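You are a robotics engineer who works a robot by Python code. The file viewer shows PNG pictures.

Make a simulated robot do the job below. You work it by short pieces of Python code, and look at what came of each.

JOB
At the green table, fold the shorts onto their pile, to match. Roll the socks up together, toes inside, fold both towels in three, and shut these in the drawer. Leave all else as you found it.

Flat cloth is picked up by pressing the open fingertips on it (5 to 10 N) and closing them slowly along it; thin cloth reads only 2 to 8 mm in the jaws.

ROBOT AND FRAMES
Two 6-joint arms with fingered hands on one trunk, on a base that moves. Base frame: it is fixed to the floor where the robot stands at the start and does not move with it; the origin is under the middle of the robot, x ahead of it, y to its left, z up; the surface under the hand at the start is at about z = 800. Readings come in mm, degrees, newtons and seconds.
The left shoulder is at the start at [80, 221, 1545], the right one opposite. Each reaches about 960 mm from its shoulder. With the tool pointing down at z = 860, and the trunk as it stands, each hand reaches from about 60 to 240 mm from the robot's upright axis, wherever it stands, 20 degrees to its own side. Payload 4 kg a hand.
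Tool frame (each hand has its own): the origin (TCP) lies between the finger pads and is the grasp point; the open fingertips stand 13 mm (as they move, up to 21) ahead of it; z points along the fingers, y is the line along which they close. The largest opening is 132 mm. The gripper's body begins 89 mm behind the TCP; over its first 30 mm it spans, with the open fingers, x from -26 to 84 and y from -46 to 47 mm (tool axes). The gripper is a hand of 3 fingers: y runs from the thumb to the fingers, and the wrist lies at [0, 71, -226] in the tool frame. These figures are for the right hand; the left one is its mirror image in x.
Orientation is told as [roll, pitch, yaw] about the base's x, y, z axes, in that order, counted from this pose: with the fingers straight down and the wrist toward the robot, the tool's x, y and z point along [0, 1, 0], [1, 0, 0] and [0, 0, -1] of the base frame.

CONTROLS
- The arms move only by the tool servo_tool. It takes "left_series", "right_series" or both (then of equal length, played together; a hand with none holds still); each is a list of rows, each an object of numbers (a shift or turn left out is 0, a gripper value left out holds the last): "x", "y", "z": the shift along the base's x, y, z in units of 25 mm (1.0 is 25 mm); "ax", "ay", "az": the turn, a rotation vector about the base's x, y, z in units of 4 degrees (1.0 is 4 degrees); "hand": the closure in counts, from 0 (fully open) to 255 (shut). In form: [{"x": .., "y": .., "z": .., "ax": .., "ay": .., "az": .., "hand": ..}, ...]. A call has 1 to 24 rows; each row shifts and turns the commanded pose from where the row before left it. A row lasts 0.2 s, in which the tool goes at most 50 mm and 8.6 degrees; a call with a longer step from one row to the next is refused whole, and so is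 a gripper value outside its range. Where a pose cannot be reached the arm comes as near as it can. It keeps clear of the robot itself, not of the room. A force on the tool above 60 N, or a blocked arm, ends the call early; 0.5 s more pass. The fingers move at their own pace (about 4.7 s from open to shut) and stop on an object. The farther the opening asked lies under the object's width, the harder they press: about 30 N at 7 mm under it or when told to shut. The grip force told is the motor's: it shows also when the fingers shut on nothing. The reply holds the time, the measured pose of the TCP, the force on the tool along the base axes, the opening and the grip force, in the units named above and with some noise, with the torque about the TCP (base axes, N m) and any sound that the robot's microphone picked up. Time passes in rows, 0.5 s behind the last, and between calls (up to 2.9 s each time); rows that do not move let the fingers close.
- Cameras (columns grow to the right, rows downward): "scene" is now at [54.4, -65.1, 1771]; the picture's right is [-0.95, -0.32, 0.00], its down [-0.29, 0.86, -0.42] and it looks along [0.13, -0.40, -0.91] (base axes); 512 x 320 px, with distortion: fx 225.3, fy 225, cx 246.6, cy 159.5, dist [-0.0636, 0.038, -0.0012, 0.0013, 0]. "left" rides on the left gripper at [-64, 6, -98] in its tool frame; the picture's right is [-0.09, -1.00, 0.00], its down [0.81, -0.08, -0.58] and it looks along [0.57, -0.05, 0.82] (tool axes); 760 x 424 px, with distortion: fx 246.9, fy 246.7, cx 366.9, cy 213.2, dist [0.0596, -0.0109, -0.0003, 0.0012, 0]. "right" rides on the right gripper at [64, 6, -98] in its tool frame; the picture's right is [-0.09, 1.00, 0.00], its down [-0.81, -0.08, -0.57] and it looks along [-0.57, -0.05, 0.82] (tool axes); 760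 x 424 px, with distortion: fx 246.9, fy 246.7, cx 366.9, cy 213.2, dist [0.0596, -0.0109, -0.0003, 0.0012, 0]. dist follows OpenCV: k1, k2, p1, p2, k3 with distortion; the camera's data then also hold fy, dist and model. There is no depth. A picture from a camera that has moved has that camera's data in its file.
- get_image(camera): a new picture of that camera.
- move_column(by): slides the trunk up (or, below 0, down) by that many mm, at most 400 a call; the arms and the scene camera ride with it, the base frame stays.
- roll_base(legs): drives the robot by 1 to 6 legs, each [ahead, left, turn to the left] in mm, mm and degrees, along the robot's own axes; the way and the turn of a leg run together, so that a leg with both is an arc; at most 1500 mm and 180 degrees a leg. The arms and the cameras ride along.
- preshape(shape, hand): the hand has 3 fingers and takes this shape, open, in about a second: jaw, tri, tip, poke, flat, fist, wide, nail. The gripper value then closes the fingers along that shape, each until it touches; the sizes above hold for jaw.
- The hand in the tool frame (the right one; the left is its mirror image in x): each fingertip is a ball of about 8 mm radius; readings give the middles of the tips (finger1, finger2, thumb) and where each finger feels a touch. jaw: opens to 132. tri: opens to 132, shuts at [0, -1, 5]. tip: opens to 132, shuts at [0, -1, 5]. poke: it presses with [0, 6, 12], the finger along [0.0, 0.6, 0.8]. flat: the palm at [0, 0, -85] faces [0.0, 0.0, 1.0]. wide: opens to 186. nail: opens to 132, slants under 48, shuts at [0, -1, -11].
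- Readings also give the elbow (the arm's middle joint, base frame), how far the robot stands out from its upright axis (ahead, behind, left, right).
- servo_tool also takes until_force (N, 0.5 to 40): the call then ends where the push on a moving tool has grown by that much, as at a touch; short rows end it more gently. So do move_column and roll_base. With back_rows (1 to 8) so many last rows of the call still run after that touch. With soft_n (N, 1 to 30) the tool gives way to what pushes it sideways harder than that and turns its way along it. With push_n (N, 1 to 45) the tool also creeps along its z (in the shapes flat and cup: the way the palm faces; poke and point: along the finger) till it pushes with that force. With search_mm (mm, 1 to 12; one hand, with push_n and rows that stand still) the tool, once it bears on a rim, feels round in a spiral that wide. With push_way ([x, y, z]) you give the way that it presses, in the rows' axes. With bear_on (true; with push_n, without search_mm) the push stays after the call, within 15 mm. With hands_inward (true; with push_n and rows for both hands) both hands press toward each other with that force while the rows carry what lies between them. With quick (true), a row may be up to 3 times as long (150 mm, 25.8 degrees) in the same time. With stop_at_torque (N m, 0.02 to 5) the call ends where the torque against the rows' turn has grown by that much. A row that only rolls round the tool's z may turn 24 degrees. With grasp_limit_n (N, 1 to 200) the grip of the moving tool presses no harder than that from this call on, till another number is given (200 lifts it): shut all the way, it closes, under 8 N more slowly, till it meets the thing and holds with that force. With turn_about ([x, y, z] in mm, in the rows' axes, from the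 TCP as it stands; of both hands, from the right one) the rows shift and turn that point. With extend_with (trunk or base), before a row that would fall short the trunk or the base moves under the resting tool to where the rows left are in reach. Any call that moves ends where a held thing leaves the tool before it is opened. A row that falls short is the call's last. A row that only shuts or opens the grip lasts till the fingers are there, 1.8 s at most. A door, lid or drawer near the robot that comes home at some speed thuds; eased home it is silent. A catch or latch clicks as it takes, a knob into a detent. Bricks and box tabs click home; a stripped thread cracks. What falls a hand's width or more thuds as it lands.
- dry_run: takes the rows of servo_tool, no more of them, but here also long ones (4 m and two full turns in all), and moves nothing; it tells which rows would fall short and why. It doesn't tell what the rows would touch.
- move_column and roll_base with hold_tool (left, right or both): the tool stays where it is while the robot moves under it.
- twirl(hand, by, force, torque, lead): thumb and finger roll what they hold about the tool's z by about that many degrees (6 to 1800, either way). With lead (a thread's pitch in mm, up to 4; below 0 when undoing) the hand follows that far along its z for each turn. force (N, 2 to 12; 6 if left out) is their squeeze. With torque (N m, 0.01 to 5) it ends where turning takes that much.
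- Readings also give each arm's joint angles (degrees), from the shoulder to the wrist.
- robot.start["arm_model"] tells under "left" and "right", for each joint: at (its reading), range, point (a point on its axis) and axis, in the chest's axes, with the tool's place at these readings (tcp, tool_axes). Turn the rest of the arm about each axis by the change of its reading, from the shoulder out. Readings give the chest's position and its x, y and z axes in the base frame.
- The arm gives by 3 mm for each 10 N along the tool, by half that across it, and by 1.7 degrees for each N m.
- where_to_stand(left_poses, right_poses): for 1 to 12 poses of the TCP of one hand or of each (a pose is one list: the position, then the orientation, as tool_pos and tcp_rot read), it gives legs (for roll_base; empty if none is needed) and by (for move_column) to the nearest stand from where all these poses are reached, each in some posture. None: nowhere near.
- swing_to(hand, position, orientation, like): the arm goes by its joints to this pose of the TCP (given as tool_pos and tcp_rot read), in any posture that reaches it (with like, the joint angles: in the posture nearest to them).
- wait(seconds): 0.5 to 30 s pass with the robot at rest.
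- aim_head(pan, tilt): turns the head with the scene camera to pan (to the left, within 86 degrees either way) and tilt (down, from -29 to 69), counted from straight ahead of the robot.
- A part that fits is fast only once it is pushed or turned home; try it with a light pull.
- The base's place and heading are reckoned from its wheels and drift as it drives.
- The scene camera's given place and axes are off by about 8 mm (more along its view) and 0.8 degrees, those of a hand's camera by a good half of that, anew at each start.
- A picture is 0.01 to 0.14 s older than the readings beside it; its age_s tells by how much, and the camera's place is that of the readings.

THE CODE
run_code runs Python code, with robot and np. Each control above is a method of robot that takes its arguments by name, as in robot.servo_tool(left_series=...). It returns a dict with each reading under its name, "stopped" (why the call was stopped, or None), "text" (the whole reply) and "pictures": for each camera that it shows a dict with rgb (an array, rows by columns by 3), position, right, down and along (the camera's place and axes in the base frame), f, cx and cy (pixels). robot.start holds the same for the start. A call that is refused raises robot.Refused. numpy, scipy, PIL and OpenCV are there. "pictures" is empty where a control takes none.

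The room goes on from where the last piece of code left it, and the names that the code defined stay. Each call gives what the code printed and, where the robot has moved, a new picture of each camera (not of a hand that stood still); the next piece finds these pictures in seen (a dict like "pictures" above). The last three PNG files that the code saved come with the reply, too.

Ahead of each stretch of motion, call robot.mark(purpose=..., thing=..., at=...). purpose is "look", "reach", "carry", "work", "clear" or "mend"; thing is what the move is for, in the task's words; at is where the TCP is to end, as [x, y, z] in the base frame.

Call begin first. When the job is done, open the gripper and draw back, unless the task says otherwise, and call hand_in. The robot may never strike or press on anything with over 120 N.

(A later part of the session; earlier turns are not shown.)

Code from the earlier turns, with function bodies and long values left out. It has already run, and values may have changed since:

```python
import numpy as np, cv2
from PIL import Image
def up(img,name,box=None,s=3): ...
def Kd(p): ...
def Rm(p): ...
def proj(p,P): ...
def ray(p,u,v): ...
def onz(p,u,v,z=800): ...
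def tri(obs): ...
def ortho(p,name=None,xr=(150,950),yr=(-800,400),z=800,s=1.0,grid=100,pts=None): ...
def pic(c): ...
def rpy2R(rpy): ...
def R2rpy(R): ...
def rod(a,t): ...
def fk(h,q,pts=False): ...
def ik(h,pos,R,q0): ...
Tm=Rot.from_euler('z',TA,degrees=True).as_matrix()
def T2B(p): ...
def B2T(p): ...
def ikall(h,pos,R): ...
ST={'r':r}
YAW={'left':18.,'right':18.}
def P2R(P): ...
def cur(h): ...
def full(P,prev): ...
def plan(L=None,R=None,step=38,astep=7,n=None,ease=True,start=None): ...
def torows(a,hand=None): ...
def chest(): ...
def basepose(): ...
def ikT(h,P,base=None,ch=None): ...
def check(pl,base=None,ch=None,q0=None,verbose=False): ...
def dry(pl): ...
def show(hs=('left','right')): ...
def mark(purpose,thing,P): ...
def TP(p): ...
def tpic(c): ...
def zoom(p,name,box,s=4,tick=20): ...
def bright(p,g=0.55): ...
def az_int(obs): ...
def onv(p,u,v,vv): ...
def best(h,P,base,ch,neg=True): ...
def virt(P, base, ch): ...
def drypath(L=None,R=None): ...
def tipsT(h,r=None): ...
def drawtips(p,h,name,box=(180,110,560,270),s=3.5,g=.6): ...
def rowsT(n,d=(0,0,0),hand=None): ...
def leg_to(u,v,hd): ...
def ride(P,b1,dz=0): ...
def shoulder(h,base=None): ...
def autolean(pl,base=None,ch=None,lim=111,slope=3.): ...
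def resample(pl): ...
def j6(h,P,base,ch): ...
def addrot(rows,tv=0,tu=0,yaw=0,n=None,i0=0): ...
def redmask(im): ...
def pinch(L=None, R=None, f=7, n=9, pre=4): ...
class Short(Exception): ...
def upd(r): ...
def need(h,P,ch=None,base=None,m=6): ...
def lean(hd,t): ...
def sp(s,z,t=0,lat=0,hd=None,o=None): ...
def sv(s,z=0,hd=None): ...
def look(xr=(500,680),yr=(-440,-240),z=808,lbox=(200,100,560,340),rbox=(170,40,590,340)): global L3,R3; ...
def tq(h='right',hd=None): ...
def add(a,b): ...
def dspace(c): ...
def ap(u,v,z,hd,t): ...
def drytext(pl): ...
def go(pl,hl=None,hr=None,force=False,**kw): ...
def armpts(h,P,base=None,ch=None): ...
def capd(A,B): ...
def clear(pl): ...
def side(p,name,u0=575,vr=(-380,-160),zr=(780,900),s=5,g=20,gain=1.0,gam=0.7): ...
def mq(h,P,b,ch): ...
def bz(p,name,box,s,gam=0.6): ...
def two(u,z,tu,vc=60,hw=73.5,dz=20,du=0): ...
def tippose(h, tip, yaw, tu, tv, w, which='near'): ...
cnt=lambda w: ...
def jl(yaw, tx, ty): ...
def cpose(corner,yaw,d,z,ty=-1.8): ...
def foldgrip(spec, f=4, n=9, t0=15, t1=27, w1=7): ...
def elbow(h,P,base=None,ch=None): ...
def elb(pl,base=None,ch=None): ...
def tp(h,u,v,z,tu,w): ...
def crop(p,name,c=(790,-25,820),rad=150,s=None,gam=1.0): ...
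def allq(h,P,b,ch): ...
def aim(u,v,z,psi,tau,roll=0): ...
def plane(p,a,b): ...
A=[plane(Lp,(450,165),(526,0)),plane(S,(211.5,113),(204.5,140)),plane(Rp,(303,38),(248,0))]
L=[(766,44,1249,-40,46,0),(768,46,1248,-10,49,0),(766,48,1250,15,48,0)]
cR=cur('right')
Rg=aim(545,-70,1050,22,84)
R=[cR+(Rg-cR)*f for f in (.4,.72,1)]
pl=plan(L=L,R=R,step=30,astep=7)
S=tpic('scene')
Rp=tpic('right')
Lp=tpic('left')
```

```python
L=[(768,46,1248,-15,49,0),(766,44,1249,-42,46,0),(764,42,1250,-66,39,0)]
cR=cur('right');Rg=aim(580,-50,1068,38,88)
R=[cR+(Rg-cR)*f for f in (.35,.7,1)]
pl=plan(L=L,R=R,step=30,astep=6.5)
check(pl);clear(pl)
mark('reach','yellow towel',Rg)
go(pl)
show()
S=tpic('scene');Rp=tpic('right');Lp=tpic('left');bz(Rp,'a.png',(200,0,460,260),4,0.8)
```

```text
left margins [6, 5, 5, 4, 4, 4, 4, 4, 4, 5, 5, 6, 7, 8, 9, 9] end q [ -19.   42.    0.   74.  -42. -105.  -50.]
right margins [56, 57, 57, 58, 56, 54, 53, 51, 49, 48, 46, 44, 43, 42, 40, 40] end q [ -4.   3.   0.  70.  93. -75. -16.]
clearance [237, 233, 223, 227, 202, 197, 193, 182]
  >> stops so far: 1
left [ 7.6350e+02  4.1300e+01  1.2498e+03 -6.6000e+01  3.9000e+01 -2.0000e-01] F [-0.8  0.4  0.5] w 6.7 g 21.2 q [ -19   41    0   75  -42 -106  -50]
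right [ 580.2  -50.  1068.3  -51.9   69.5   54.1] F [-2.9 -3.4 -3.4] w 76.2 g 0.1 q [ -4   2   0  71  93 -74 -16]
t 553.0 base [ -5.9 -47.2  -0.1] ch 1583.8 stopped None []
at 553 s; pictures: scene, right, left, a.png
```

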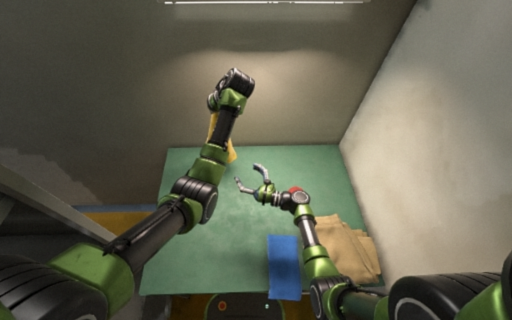

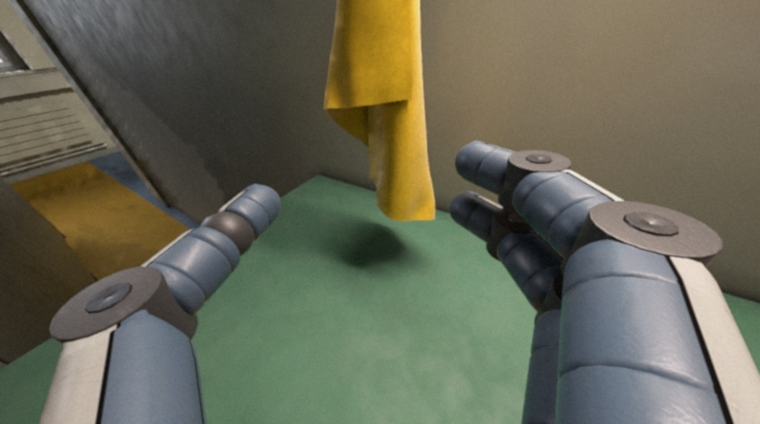

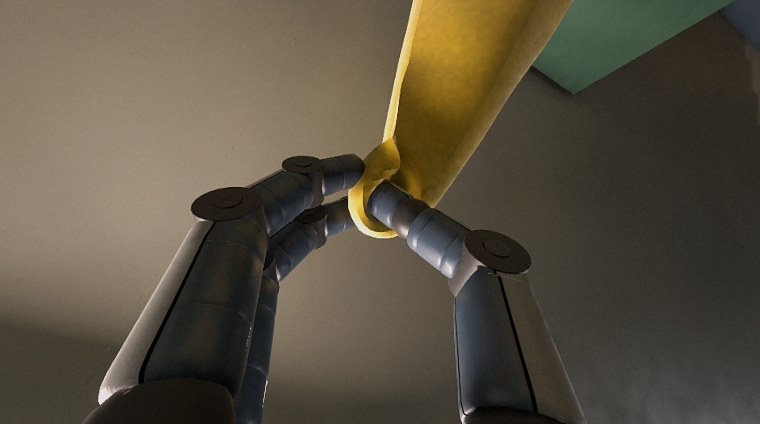

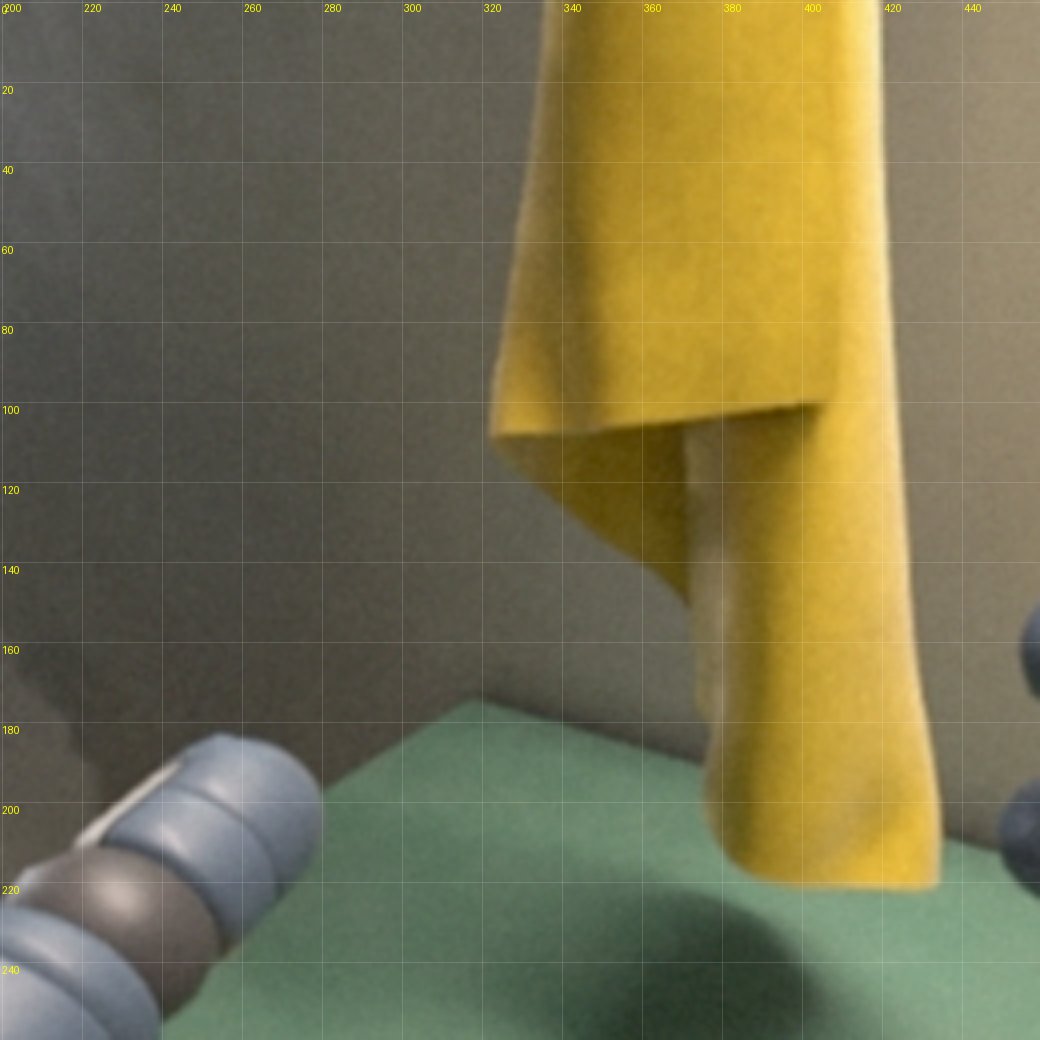

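```python
S=tpic('scene');Rp=tpic('right');Lp=tpic('left')
bz(Lp,'b.png',(350,0,590,250),4,0.9);bz(Rp,'a.png',(360,0,450,130),8,1.5);bz(S,'c.png',(190,100,250,175),12,1.0)
print(Lp['position'],Rp['position'])
w=ray(Rp,407,100);o=np.array(Rp['position'])
for u in (680,700,720,740,760):
    X=o+w*(u-o[0])/w[0];P0=cur('left')[:3]+[8,15,-15]
    print(X.round(),round(np.linalg.norm(X-cur('left')[:3])),[proj(Lp,P0+(X-P0)*f).round()[0] for f in (.15,.3,.45,.6)],proj(S,X).round())
```

```text
[ 657.85082898   10.71339404 1291.        ] [ 507.91035894 -112.32767815 1135.        ]
[ 680.  -12. 1088.] 189 [array([401., 141.]), array([411.,  78.]), array([422.,   3.]), array([437., -88.])] [[237. 147.]]
[ 700.    0. 1083.] 183 [array([401., 144.]), array([411.,  88.]), array([421.,  26.]), array([433., -44.])] [[235. 144.]]
[ 720.   12. 1077.] 180 [array([402., 147.]), array([411.,  97.]), array([420.,  45.]), array([431., -10.])] [[232. 141.]]
[ 740.   24. 1072.] 180 [array([402., 150.]), array([411., 105.]), array([420.,  61.]), array([429.,  18.])] [[230. 139.]]
[ 760.   35. 1067.] 183 [array([402., 152.]), array([411., 113.]), array([419.,  75.]), array([427.,  40.])] [[227. 136.]]
at 554 s; pictures: b.png, a.png, c.png
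```

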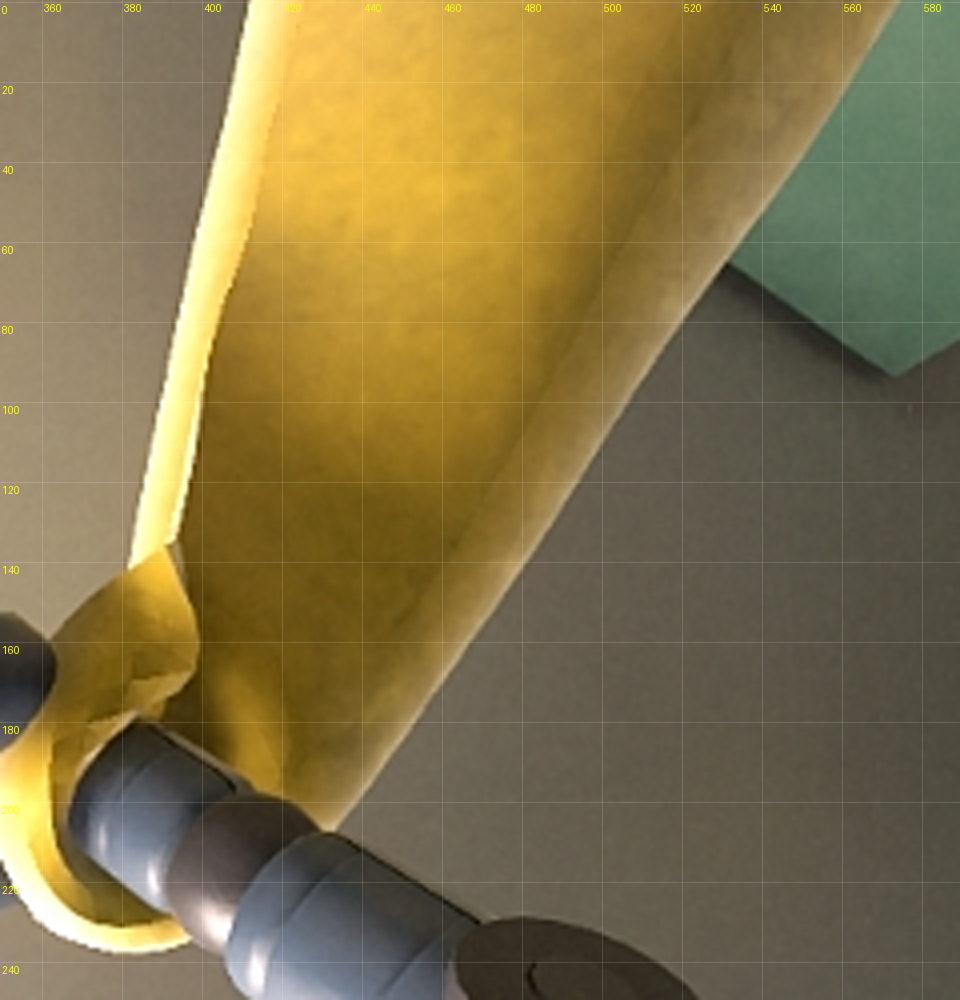

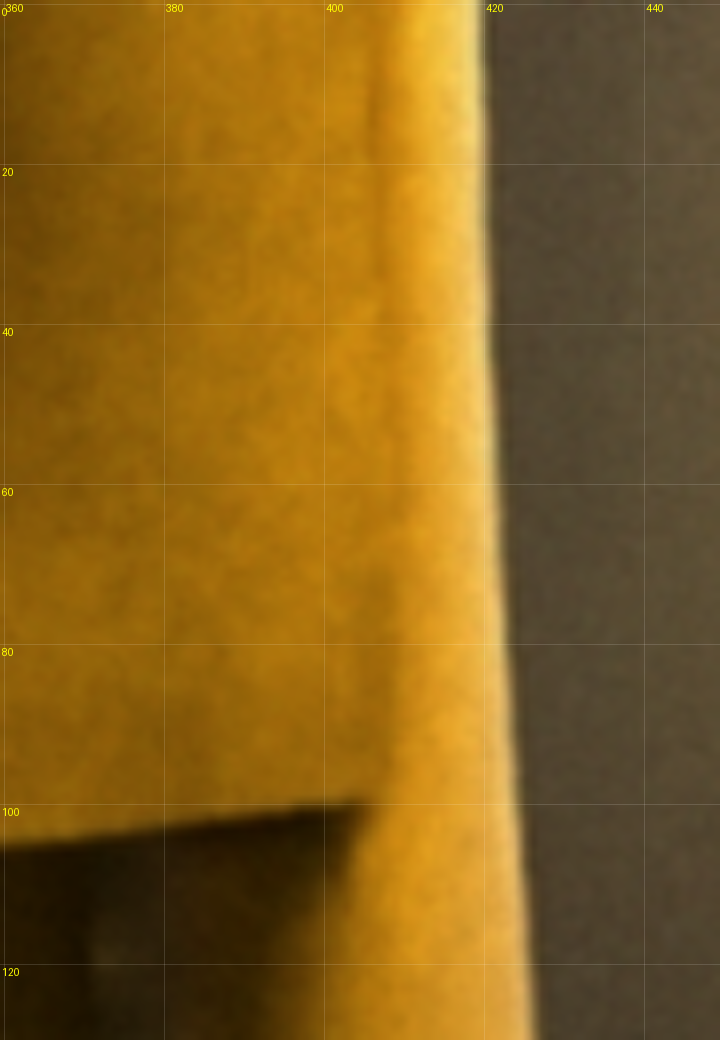

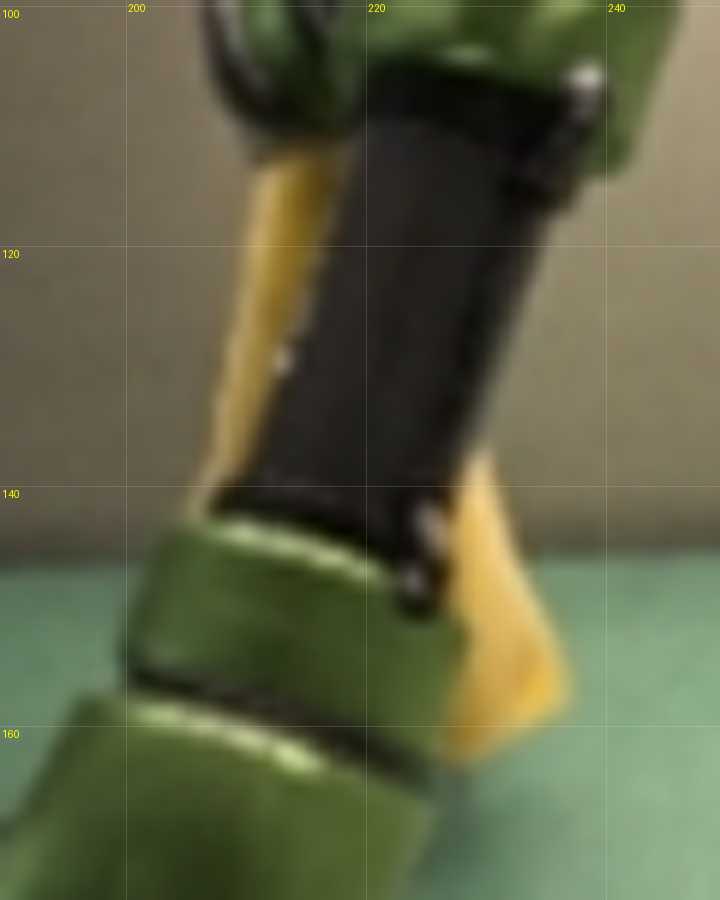

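```python
L=[(745,42,1215,-66,39,0),(590,42,1042,-60,38,0)]
cR=cur('right');Rg=aim(440,-105,905,35,72)
R=[cR+(Rg-cR)*.25,Rg]
pl=plan(L=L,R=R,step=26,astep=6.5)
check(pl);clear(pl);elb(pl)
mark('work','yellow towel',np.array([465,42,1042]))
go(pl)
leg=leg_to(-130,-47,0);print(leg)
upd(robot.roll_base(legs=[leg]))
for h in YAW: YAW[h]+=leg[2]
show()
S=tpic('scene');Rp=tpic('right');Lp=tpic('left');bz(S,'c.png',(170,110,290,230),8,1.0)
```

```text
left margins [9, 9, 10, 11, 11, 11, 12, 12, 13, 13, 13, 14, 14, 14] end q [ -25.   10.    0.   89.  -37. -100.  -30.]
right margins [40, 40, 40, 40, 40, 40, 40, 40, 40, 40, 40, 40, 40, 40] end q [  4.  -9.   0.  63.  84. -75. -23.]
clearance [191, 194, 203, 198, 197, 183, 162]
left elbow v [81, 85, 89, 95, 102, 113, 123, 129]
right elbow v [-265, -267, -268, -268, -268, -268, -267, -267]
  >> stops so far: 1
[-124.1, 0.1, 0.1]
  >> stops so far: 1
left [ 4.6600e+02  4.4300e+01  1.0419e+03 -5.9800e+01  3.8100e+01  2.0000e-01] F [-1.2  0.5  0.8] w 5.1 g 13.9 q [ -25   10    0   90  -37 -100  -30]
right [ 316.3 -103.4  905.1  -54.8   58.8   41.7] F [-1.8 -2.5 -2.7] w 76.2 g 0.0 q [  4  -9   0  63  84 -75 -22]
t 560.0 base [-1.358e+02 -5.020e+01  1.000e-01] ch 1583.8 stopped None []
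at 560 s; pictures: scene, right, left, c.png
```

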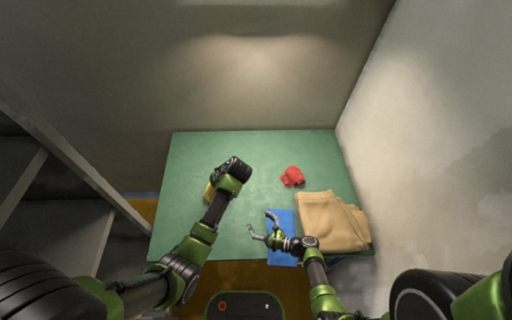

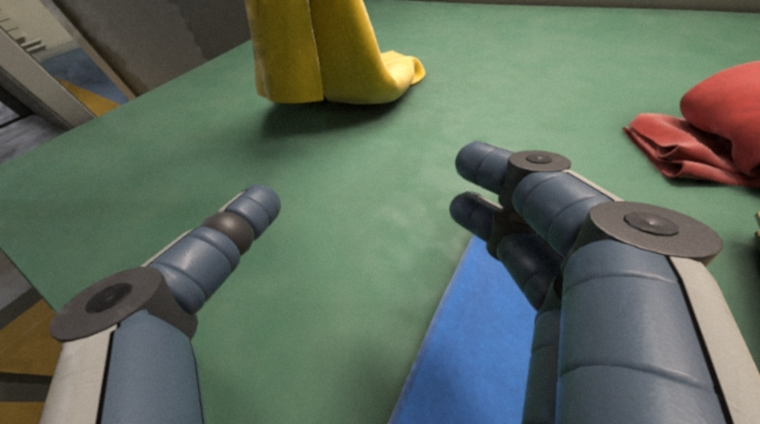

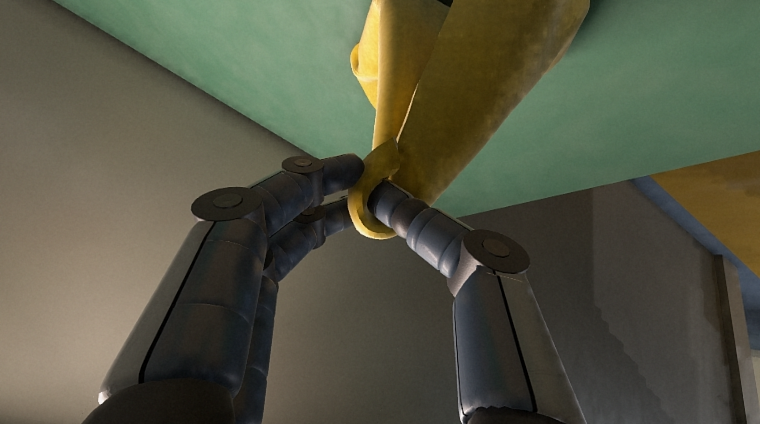

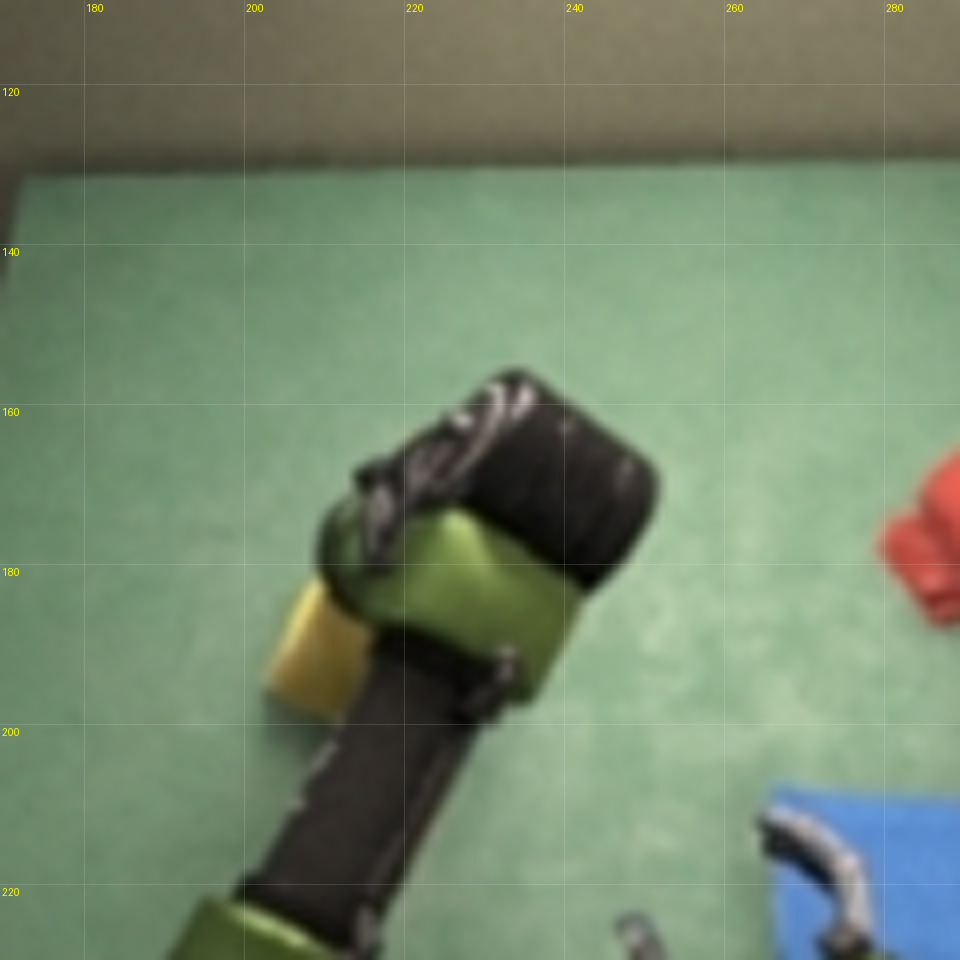

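```python
S=tpic('scene');Rp=tpic('right');Lp=tpic('left')
bz(Rp,'a.png',(235,0,440,150),6,0.8);bz(Lp,'b.png',(340,0,610,220),4,0.7)
print(Lp['position'],Rp['position'])
w=ray(Rp,324,99);o=np.array(Rp['position'])
for u in (420,435,450,465,480,495):
    X=o+w*(u-o[0])/w[0];print(X.round(),round(np.linalg.norm(X-cur('left')[:3])),proj(Lp,X).round(),proj(S,X).round())
```

```text
[ 362.57086246    6.76606963 1087.1       ] [ 258.6105688  -150.28916696  995.7       ]
[420.  19. 876.] 174 [[ 489. -131.]] [[232. 199.]]
[435.  35. 865.] 180 [[487. -77.]] [[229. 197.]]
[450.  51. 854.] 189 [[485. -36.]] [[226. 195.]]
[465.  67. 843.] 200 [[484.  -6.]] [[223. 193.]]
[480.  83. 832.] 214 [[483.  18.]] [[220. 191.]]
[495.  98. 821.] 229 [[482.  37.]] [[217. 190.]]
at 563 s; pictures: a.png, b.png
```

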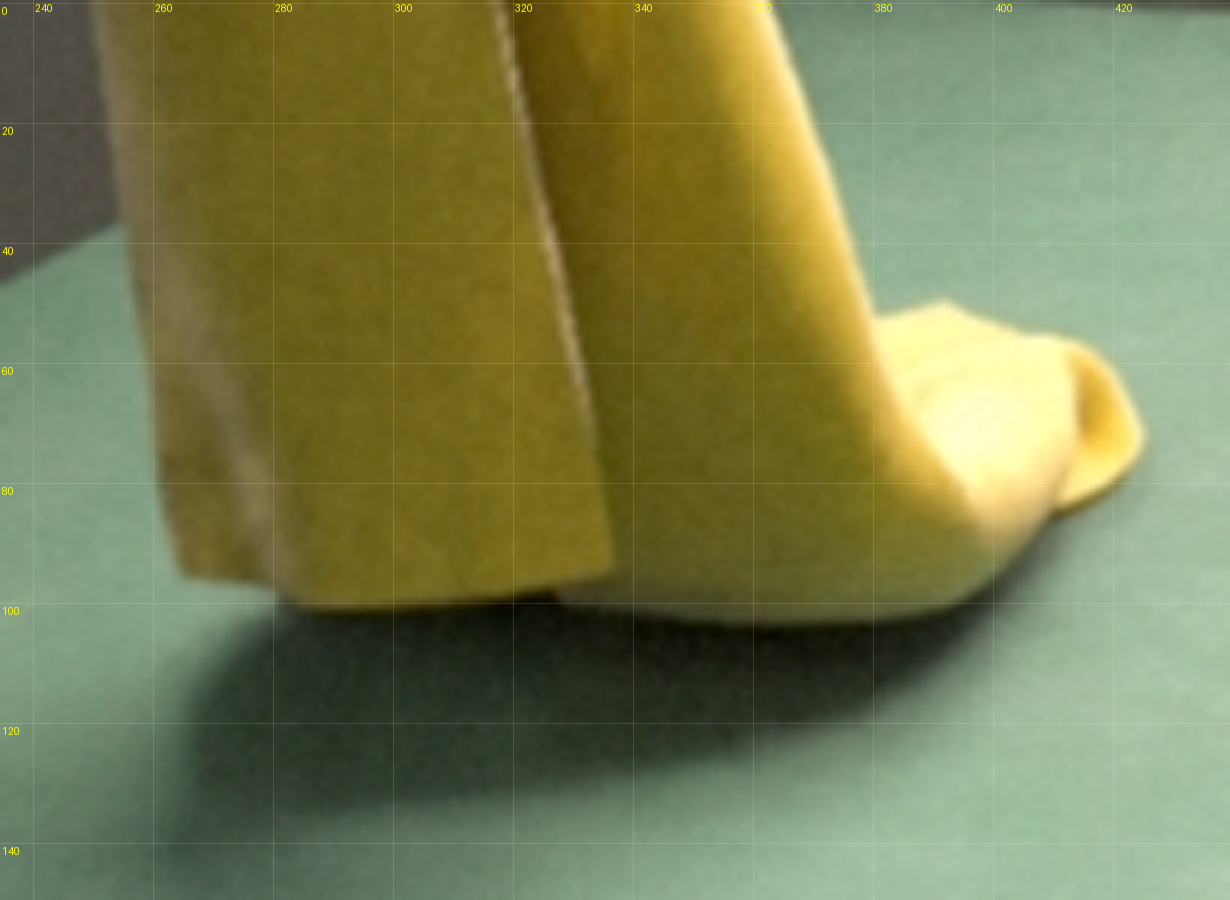

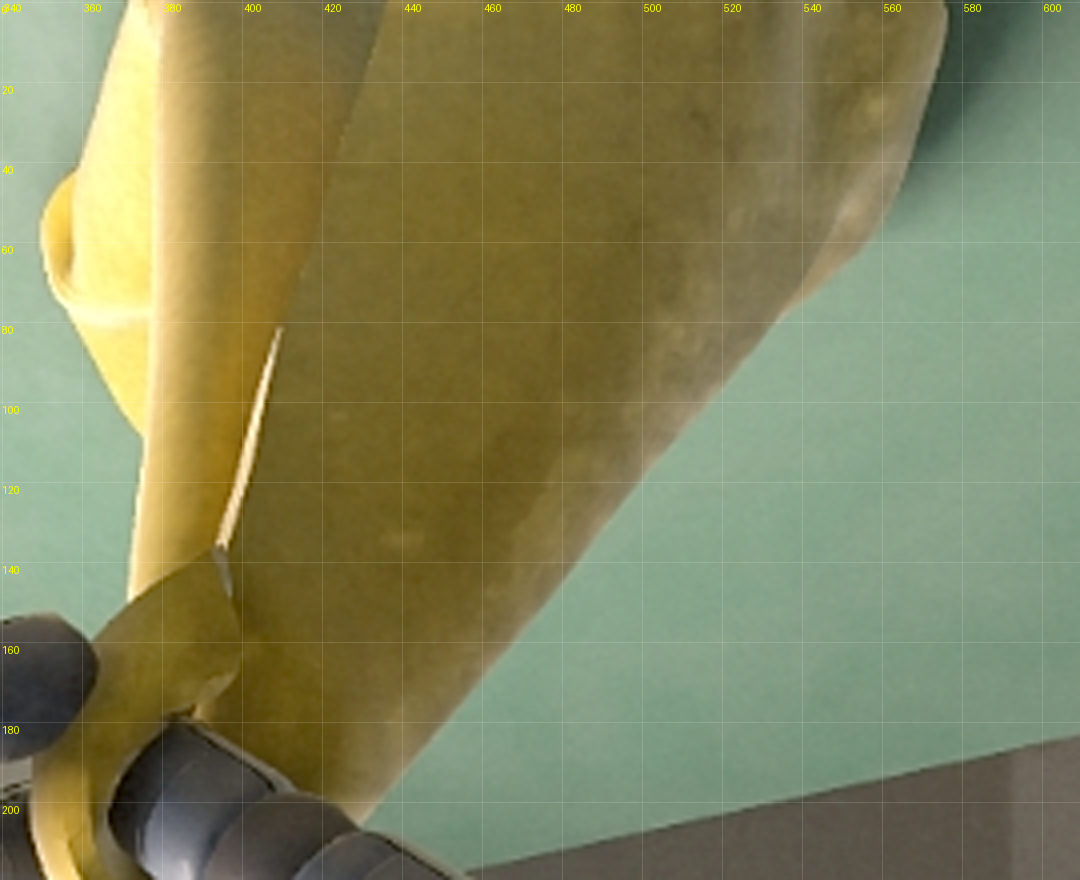

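```python
def rayplane(p,px,pl_):
    w=ray(p,*px);o=np.array(p['position']);return o+w*(pl_[1]-pl_[0]@o)/(pl_[0]@w)
E=plane(Lp,(410,80),(436,0))
print('corner',rayplane(Rp,(337,94),E).round(),'edge up',rayplane(Rp,(327,45),E).round(),rayplane(Rp,(318,0),E).round())
E2=plane(Lp,(460,165),(535,78))
print('left curl',rayplane(Rp,(264,95),E2).round(),rayplane(Rp,(250,0),E2).round())
E3=plane(Lp,(375,110),(379,0))
print('body right',rayplane(Rp,(380,55),E3).round(),rayplane(Rp,(362,0),E3).round(),rayplane(Rp,(395,90),E3).round())
print(tri([(Rp,425,72),(Lp,349,58)]),tri([(Rp,264,95),(Lp,577,3)]))
for z in (803,815,830): print(z,onz(Rp,360,103,z).round(),onz(Rp,328,100,z).round(),onz(Rp,400,95,z).round())
```

```text
corner [443.  24. 869.] edge up [448.  29. 909.] [452.  32. 938.]
left curl [429. 129. 852.] [436.  97. 938.]
body right [501.   7. 885.] [497.  21. 928.] [524.   3. 839.]
(array([609.16142874,   3.11114591, 822.98064777]), [array([-0.2,  0.2]), array([-0.3,  0.1])]) (array([423.52120135, 113.61419907, 858.3339418 ]), [array([ 2.9, -0.8]), array([ 6.9, -2.2])])
803 [533.  66. 803.] [520. 116. 803.] [575.  24. 803.]
815 [516.  53. 815.] [503. 100. 815.] [556.  13. 815.]
830 [495.  36. 830.] [483.  79. 830.] [531.  -1. 830.]
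at 563 s; pictures: none, as the robot has not moved
```

```python
G=aim(441,44,893,78,62);zt=(Tm.T@P2R(G))[:,2];pre=G.copy();pre[:3]-=55*zt
print(G.round(),pre.round(),zt.round(2))
pl=plan(R=[aim(385,-70,915,60,66),pre],step=14,astep=4)
check(pl);clear(pl);elb(pl)
pg=plan(R=[G],start={'right':pre},step=15);check(pg);clear(pg)
print(len(pl['right']))
```

```text
[441.  44. 893. -12.  13.  61.] [431.  -4. 919. -12.  13.  61.] [ 0.18  0.86 -0.47]
right margins [40, 38, 36, 34, 32, 30, 29, 27, 26, 25, 24, 23, 23, 23, 18, -999, -999, -999, -999, -999] end q [ -0.  28.   0.  21.  63. -91. -28.]
clearance [154, 144, 134, 124, 112, 103, 94, 81, None, None]
right elbow v [-267, -268, -271, -272, -274, -274, -273, -268, None, None, None]
right margins [-999, -999, -999, -999, -999, -999, -999] end q [  4.  -9.   0.  63.  84. -75. -22.]
clearance [None, None, None, None]
20
at 563 s; pictures: none, as the robot has not moved
```

```python
cL=cur('left')
for b in [(-136,-50,0),(-80,-50,0),(-40,-50,0)]:
    for ch in (1584,1540,1500,1460):
        print(b,ch,'L',mq('left',cL,b,ch),'R',[mq('right',aim(441,44,893,ps,ta),b,ch) for ps,ta in ((78,62),(65,62),(65,48),(78,45),(55,55))])
```

```text
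(-136, -50, 0) 1584 L  15/ 89 R ['  --  ', '  --  ', '  --  ', '  --  ', '  --  ']
(-136, -50, 0) 1540 L   9/ 95 R ['  --  ', '  --  ', ' 30/ 33', '  --  ', ' 39/ 43']
(-136, -50, 0) 1500 L   4/100 R ['  --  ', ' 28/ 41', ' 26/ 50', ' 19/ 32', ' 35/ 57']
(-136, -50, 0) 1460 L   0/104 R [' 15/ 36', ' 24/ 55', ' 21/ 61', ' 12/ 48', ' 32/ 68']
(-80, -50, 0) 1584 L  11/ 98 R ['  --  ', '  --  ', ' 34/ 36', '  --  ', ' 40/ 43']
(-80, -50, 0) 1540 L   6/104 R ['  --  ', ' 30/ 44', ' 29/ 55', ' 20/ 42', ' 39/ 59']
(-80, -50, 0) 1500 L   1/109 R [' 17/ 44', ' 27/ 59', ' 24/ 66', ' 14/ 56', ' 36/ 70']
(-80, -50, 0) 1460 L  -3/114 R [' 12/ 58', ' 24/ 70', ' 21/ 75', ' 10/ 66', ' 33/ 80']
(-40, -50, 0) 1584 L   9/104 R ['  --  ', ' 34/ 36', ' 34/ 50', ' 25/ 38', ' 43/ 54']
(-40, -50, 0) 1540 L   3/110 R [' 20/ 41', ' 30/ 56', ' 29/ 65', ' 18/ 56', ' 40/ 68']
(-40, -50, 0) 1500 L  -1/115 R [' 16/ 57', ' 27/ 68', ' 25/ 75', ' 13/ 67', ' 37/ 78']
(-40, -50, 0) 1460 L  -6/120 R [' 12/ 68', ' 25/ 78', ' 21/ 83', '  9/ 76', ' 34/ 86']
at 563 s; pictures: none, as the robot has not moved
```

```python
mark('reach','yellow towel',np.array([352,14,893]))
r=upd(robot.preshape(shape='tip',hand='right'));print(r['right_fingertips'],r['right_gripper_width'],r['right_shape'])
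pre=aim(318,-72,925,66,58)
pl=plan(L=[(378,14,1042,-56,42,0)],R=[pre],n=14)
check(pl);clear(pl);elb(pl);print(mq('right',aim(352,14,893,70,58),None,None))
go(pl,hr=cnt(46))
show();print(ST['r']['right_fingertips'])
```

```text
>> stops so far: 1
[[11.5, 73.3, 4.4], [-11.6, 72.4, 4.8], [-0.3, -74.9, 3.6]] 131.2 tip
left margins [15, 14, 14, 14, 13, 13, 12, 12, 12, 11, 11, 10, 10, 10, 10] end q [ -35.   -0.    0.  101.  -37. -105.  -17.]
right margins [40, 39, 38, 37, 35, 33, 31, 29, 27, 25, 22, 20, 18, 16, 15] end q [  1.   3.   0.  65.  59. -99.  -8.]
clearance [159, 140, 116, 99, 77, 68, 58, 51]
left elbow v [127, 130, 133, 135, 140, 145, 148, 151, 151]
right elbow v [-267, -267, -267, -268, -269, -269, -270, -269, -269]
 28/ 36
  >> stops so far: 1
left [ 3.7840e+02  1.3600e+01  1.0422e+03 -5.5900e+01  4.1800e+01  2.0000e-01] F [-0.7  0.9  1.5] w 5.4 g 13.2 q [ -35    0    0  102  -37 -105  -17]
right [318.4 -72.1 925.5 -24.   23.8  53.1] F [-1.1 -1.6 -2.8] w 45.4 g 0.0 q [  1   2   0  65  59 -99  -8]
t 568.3 base [-1.359e+02 -5.010e+01  1.000e-01] ch 1583.8 stopped None []
[[12.0, 30.5, 5.8], [-12.3, 30.7, 4.6], [0.2, -32.0, 4.1]]
at 568 s; pictures: scene, right, left
```

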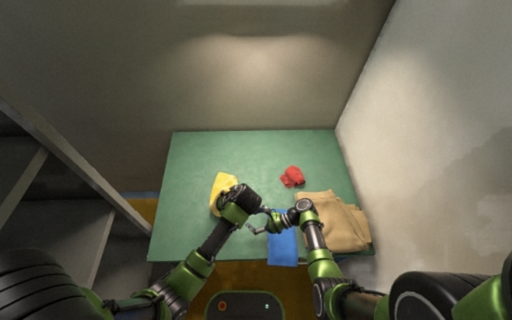

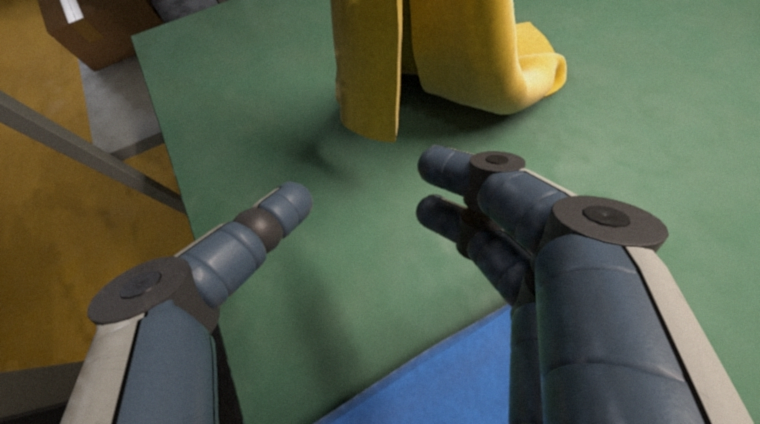

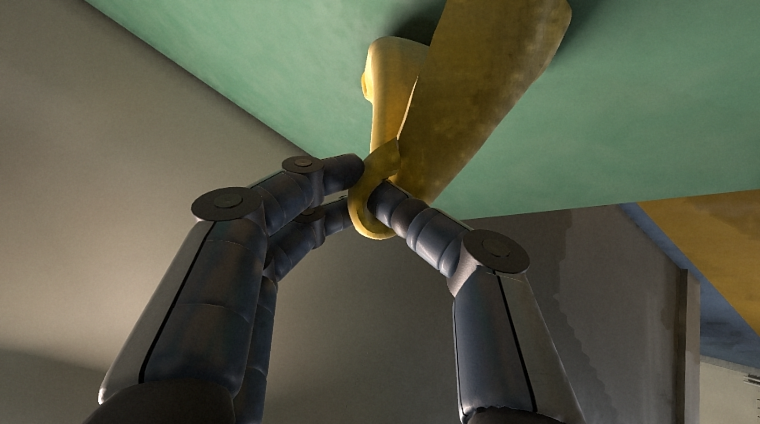

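```python
S=tpic('scene');Rp=tpic('right');Lp=tpic('left')
bz(Rp,'a.png',(300,0,560,180),5,0.7);bz(Lp,'b.png',(340,0,610,220),4,0.7)
```

```text
at 571 s; pictures: a.png, b.png
```

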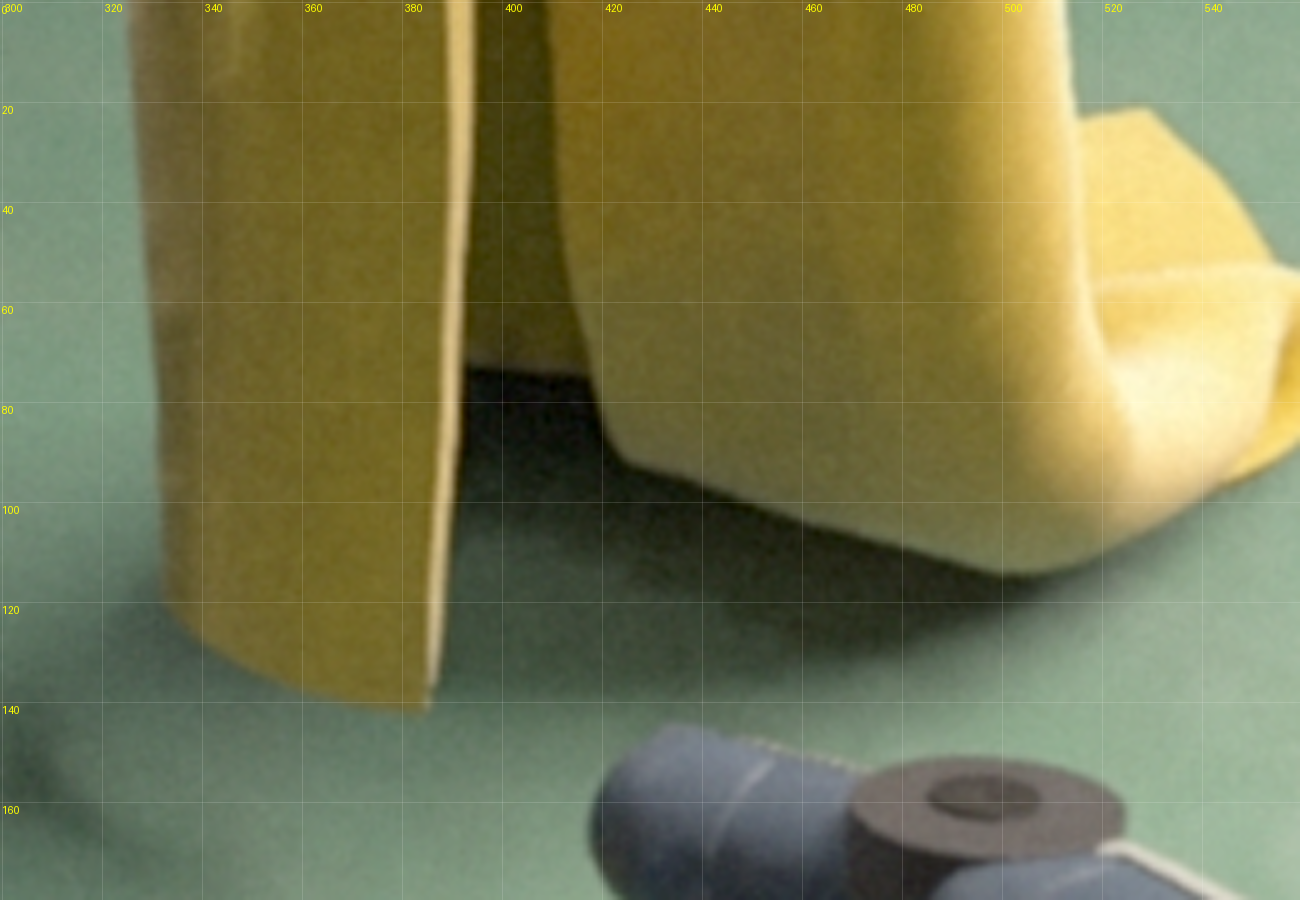

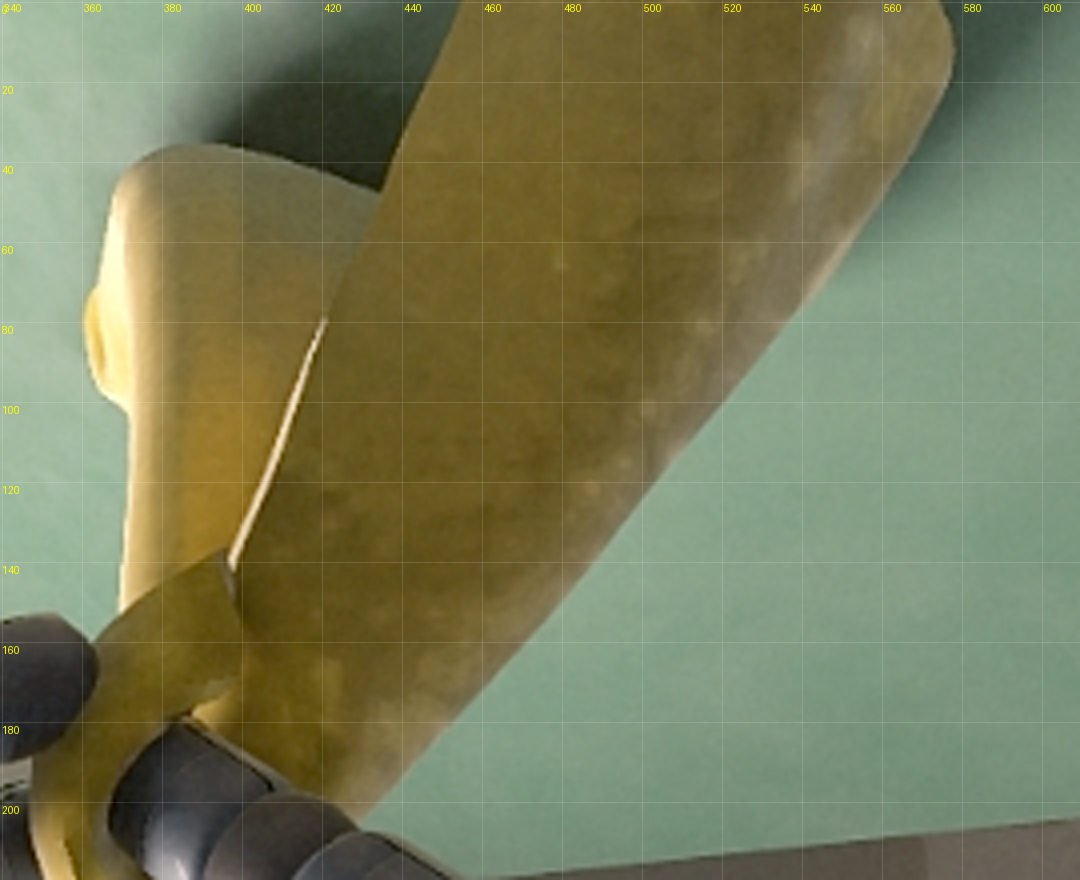

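```python
E=plane(Lp,(421,79),(455,0))
print('corner',rayplane(Rp,(386,141),E).round(),'edge up',rayplane(Rp,(390,100),E).round(),rayplane(Rp,(393,50),E).round(),rayplane(Rp,(394,0),E).round())
for z in (858,864,870): print(z,[onz(Rp,*p,z).round() for p in [(386,141),(370,140),(350,133),(333,120)]])
print('curl',tri([(Rp,333,120),(Lp,578,10)]),'body',tri([(Rp,505,114),(Lp,385,35)]))
for ps,ta in ((66,58),(72,56),(78,54)): print(mq('right',aim(357,22,890,ps,ta),None,None))
```

```text
corner [366.  -1. 867.] edge up [372.   4. 901.] [375.   7. 932.] [376.   9. 955.]
858 [array([370.,   5., 858.]), array([358.,  13., 858.]), array([346.,  29., 858.]), array([339.,  51., 858.])]
864 [array([367.,   1., 864.]), array([356.,   9., 864.]), array([345.,  24., 864.]), array([338.,  45., 864.])]
870 [array([365.,  -3., 870.]), array([354.,   4., 870.]), array([343.,  19., 870.]), array([337.,  39., 870.])]
curl (array([352.42544205,  86.41194221, 825.23694415]), [array([ 3.8, -4.6]), array([  9.9, -10.3])]) body (array([481.49339928, -12.10814723, 839.6628169 ]), [array([-4.2,  2.6]), array([-2.9,  2.9])])
 32/ 38
 28/ 31
 16/ 18
at 571 s; pictures: none, as the robot has not moved
```

```python
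G=aim(360,23,889,70,57);zt=(Tm.T@P2R(G))[:,2];pre=G.copy();pre[:3]-=50*zt;pre[:2]+=np.array([.94,-.34])*3
pl=plan(R=[pre,G],step=14,astep=4)
check(pl);clear(pl)
mark('reach','yellow towel',G)
go(pl,hr=cnt(57))
show()
S=tpic('scene');Rp=tpic('right');Lp=tpic('left');Image.fromarray(Lp['rgb']).save('b.png')
```

```text
right margins [15, 16, 16, 17, 18, 20, 22, 24, 26, 28, 28] end q [-12.  22.   0.  31.  63. -85. -16.]
clearance [51, 44, 28, 14, 13, 10]
  >> stops so far: 1
left [ 3.7860e+02  1.4500e+01  1.0424e+03 -5.5900e+01  4.1800e+01  2.0000e-01] F [-1.   0.7  1.2] w 5.4 g 13.5 q [ -35   -1    0  102  -37 -105  -17]
right [360.4  23.4 888.7 -20.1  19.4  53.6] F [-0.6 -1.6 -1.7] w 56.0 g 0.0 q [-12  21   0  32  63 -85 -16]
t 573.8 base [-1.359e+02 -5.010e+01  1.000e-01] ch 1583.8 stopped None []
at 574 s; pictures: scene, right, b.png
```

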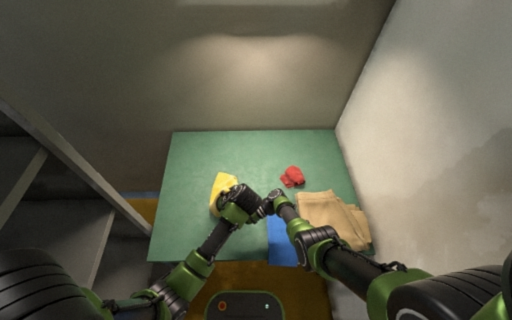

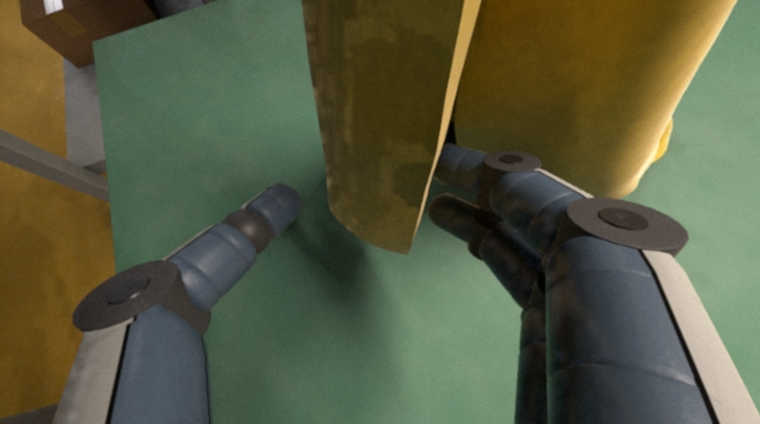

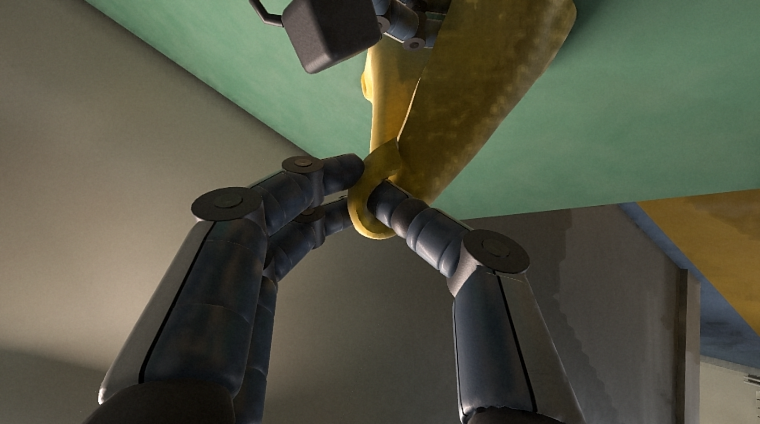

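```python
upd(robot.servo_tool(right_series=rowsT(4,zt*7+np.array([0,0,2]),(cnt(57),cnt(36)))+rowsT(7,hand=(cnt(36),255))+rowsT(3,hand=255)))
show();print(ST['r']['right_fingertips'],ST['r']['left_fingertips'])
```

```text
>> left_mean force: [-0.59, 0.97, 1.26]
  >> right_mean force: [-1.29, -1.02, -2.29]
  >> stops so far: 1
left [ 3.7900e+02  1.4600e+01  1.0425e+03 -5.5900e+01  4.1800e+01  2.0000e-01] F [-0.8  0.7  1.2] w 5.4 g 13.5 q [ -35   -1    0  102  -37 -105  -17]
right [362.8  29.1 886.2 -20.1  19.4  53.6] F [-0.8 -1.  -2.5] w 10.6 g 29.6 q [-13  24   0  28  64 -83 -17]
t 577.6 base [-1.359e+02 -5.010e+01  1.000e-01] ch 1583.8 stopped None []
[[11.8, 8.7, 3.7], [-12.1, 8.4, 3.0], [0.1, -6.1, -0.6]] [[-12.2, 8.5, 4.0], [11.3, 7.6, 4.4], [-0.3, -6.9, 2.0]]
at 578 s; pictures: scene, right
```

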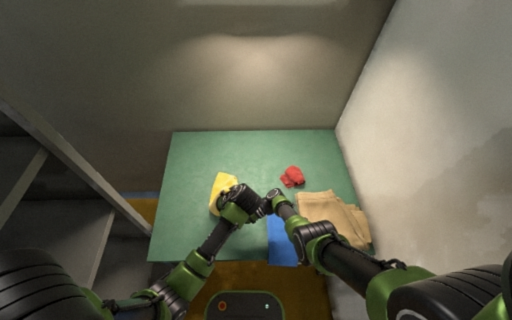

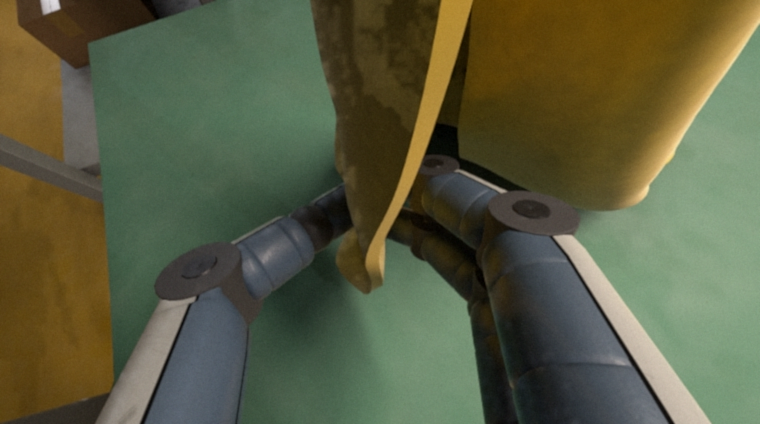

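```python
L=[(395,48,1066,-45,48,0),(415,78,1100,-5,53,0),(435,94,1140,55,43,0),(450,96,1172,120,32,0)]
R=[(385,-12,926,-18,30,45),(410,-55,1012,-12,45,25),(435,-76,1105,-6,55,10),(450,-82,1172,0,59,0)]
pl=plan(L=L,R=R,step=26,astep=7.5)
check(pl);clear(pl);elb(pl)
print(np.linalg.norm(pl['left'][:,:3]-pl['right'][:,:3],axis=1).round(),drytext(pl))
for yaw in (90,120,150):
    print(yaw,[mq('left',(u,96,z,yaw,tu,0),None,None) for u,z,tu in ((450,1172,30),(190,925,15),(190,925,0),(290,828,0),(290,828,-15),(290,828,-30))])
print([mq('right',(u,-88,z,0,tu,0),None,None) for u,z,tu in ((450,1172,59),(190,925,30),(290,828,5),(290,828,-5))])
```

```text
left margins [9, 10, 12, 13, 13, 14, 14, 15, 15, 16, 15, 15, 15, 14, 14, 15, 16, 17, 19, 22, 25, 28, 29, 28, 28, 27, 27, 27] end q [ -3.  -0.   0. 120.  35. -68. 114.]
right margins [23, 30, 30, 31, 32, 32, 33, 33, 33, 32, 31, 31, 30, 29, 28, 27, 25, 24, 23, 21, 20, 19, 18, 16, 15, 14, 13, 12] end q [ -28.    6.    0.  114.   -9. -102.   25.]
clearance [6, 27, 35, 21, 17, 20, 31, 45, 50, 49, 41, 49, 41, 50]
left elbow v [151, 160, 164, 168, 169, 170, 168, 169, 170, 171, 171, 172, 172, 172, 171]
right elbow v [-224, -244, -253, -258, -260, -260, -260, -256, -256, -250, -246, -242, -239, -235, -232]
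[158. 154. 152. 153. 153. 154. 155. 157. 158. 160. 162. 164. 166. 168.
 170. 171. 173. 173. 174. 175. 175. 176. 176. 177. 177. 178. 178. 178.] every row is in reach
left fingertips at the last pose, as now bent (base frame): [[469.0, -36.0, 1171.0], [448.0, -43.0, 1161.0], [460.0, -54.0, 1172.0]]
right fingertips at the last pose, as now bent (base frame): [[413.0, -207.0, 1178.0], [405.0, -230.0, 1178.0], [400.0, -216.0, 1168.0]]
90 [' 23/116', ' 37/109', ' 30/105', ' 41/ 70', ' 32/ 55', '  --  ']
120 [' 27/119', ' 32/110', ' 38/109', ' 60/ 76', ' 49/ 66', ' 43/ 46']
150 [' 22/121', ' 14/110', ' 16/111', ' 29/ 79', ' 23/ 72', ' 20/ 57']
[' 12/114', ' 21/104', ' 16/ 51', ' 15/ 30']
at 578 s; pictures: scene
```

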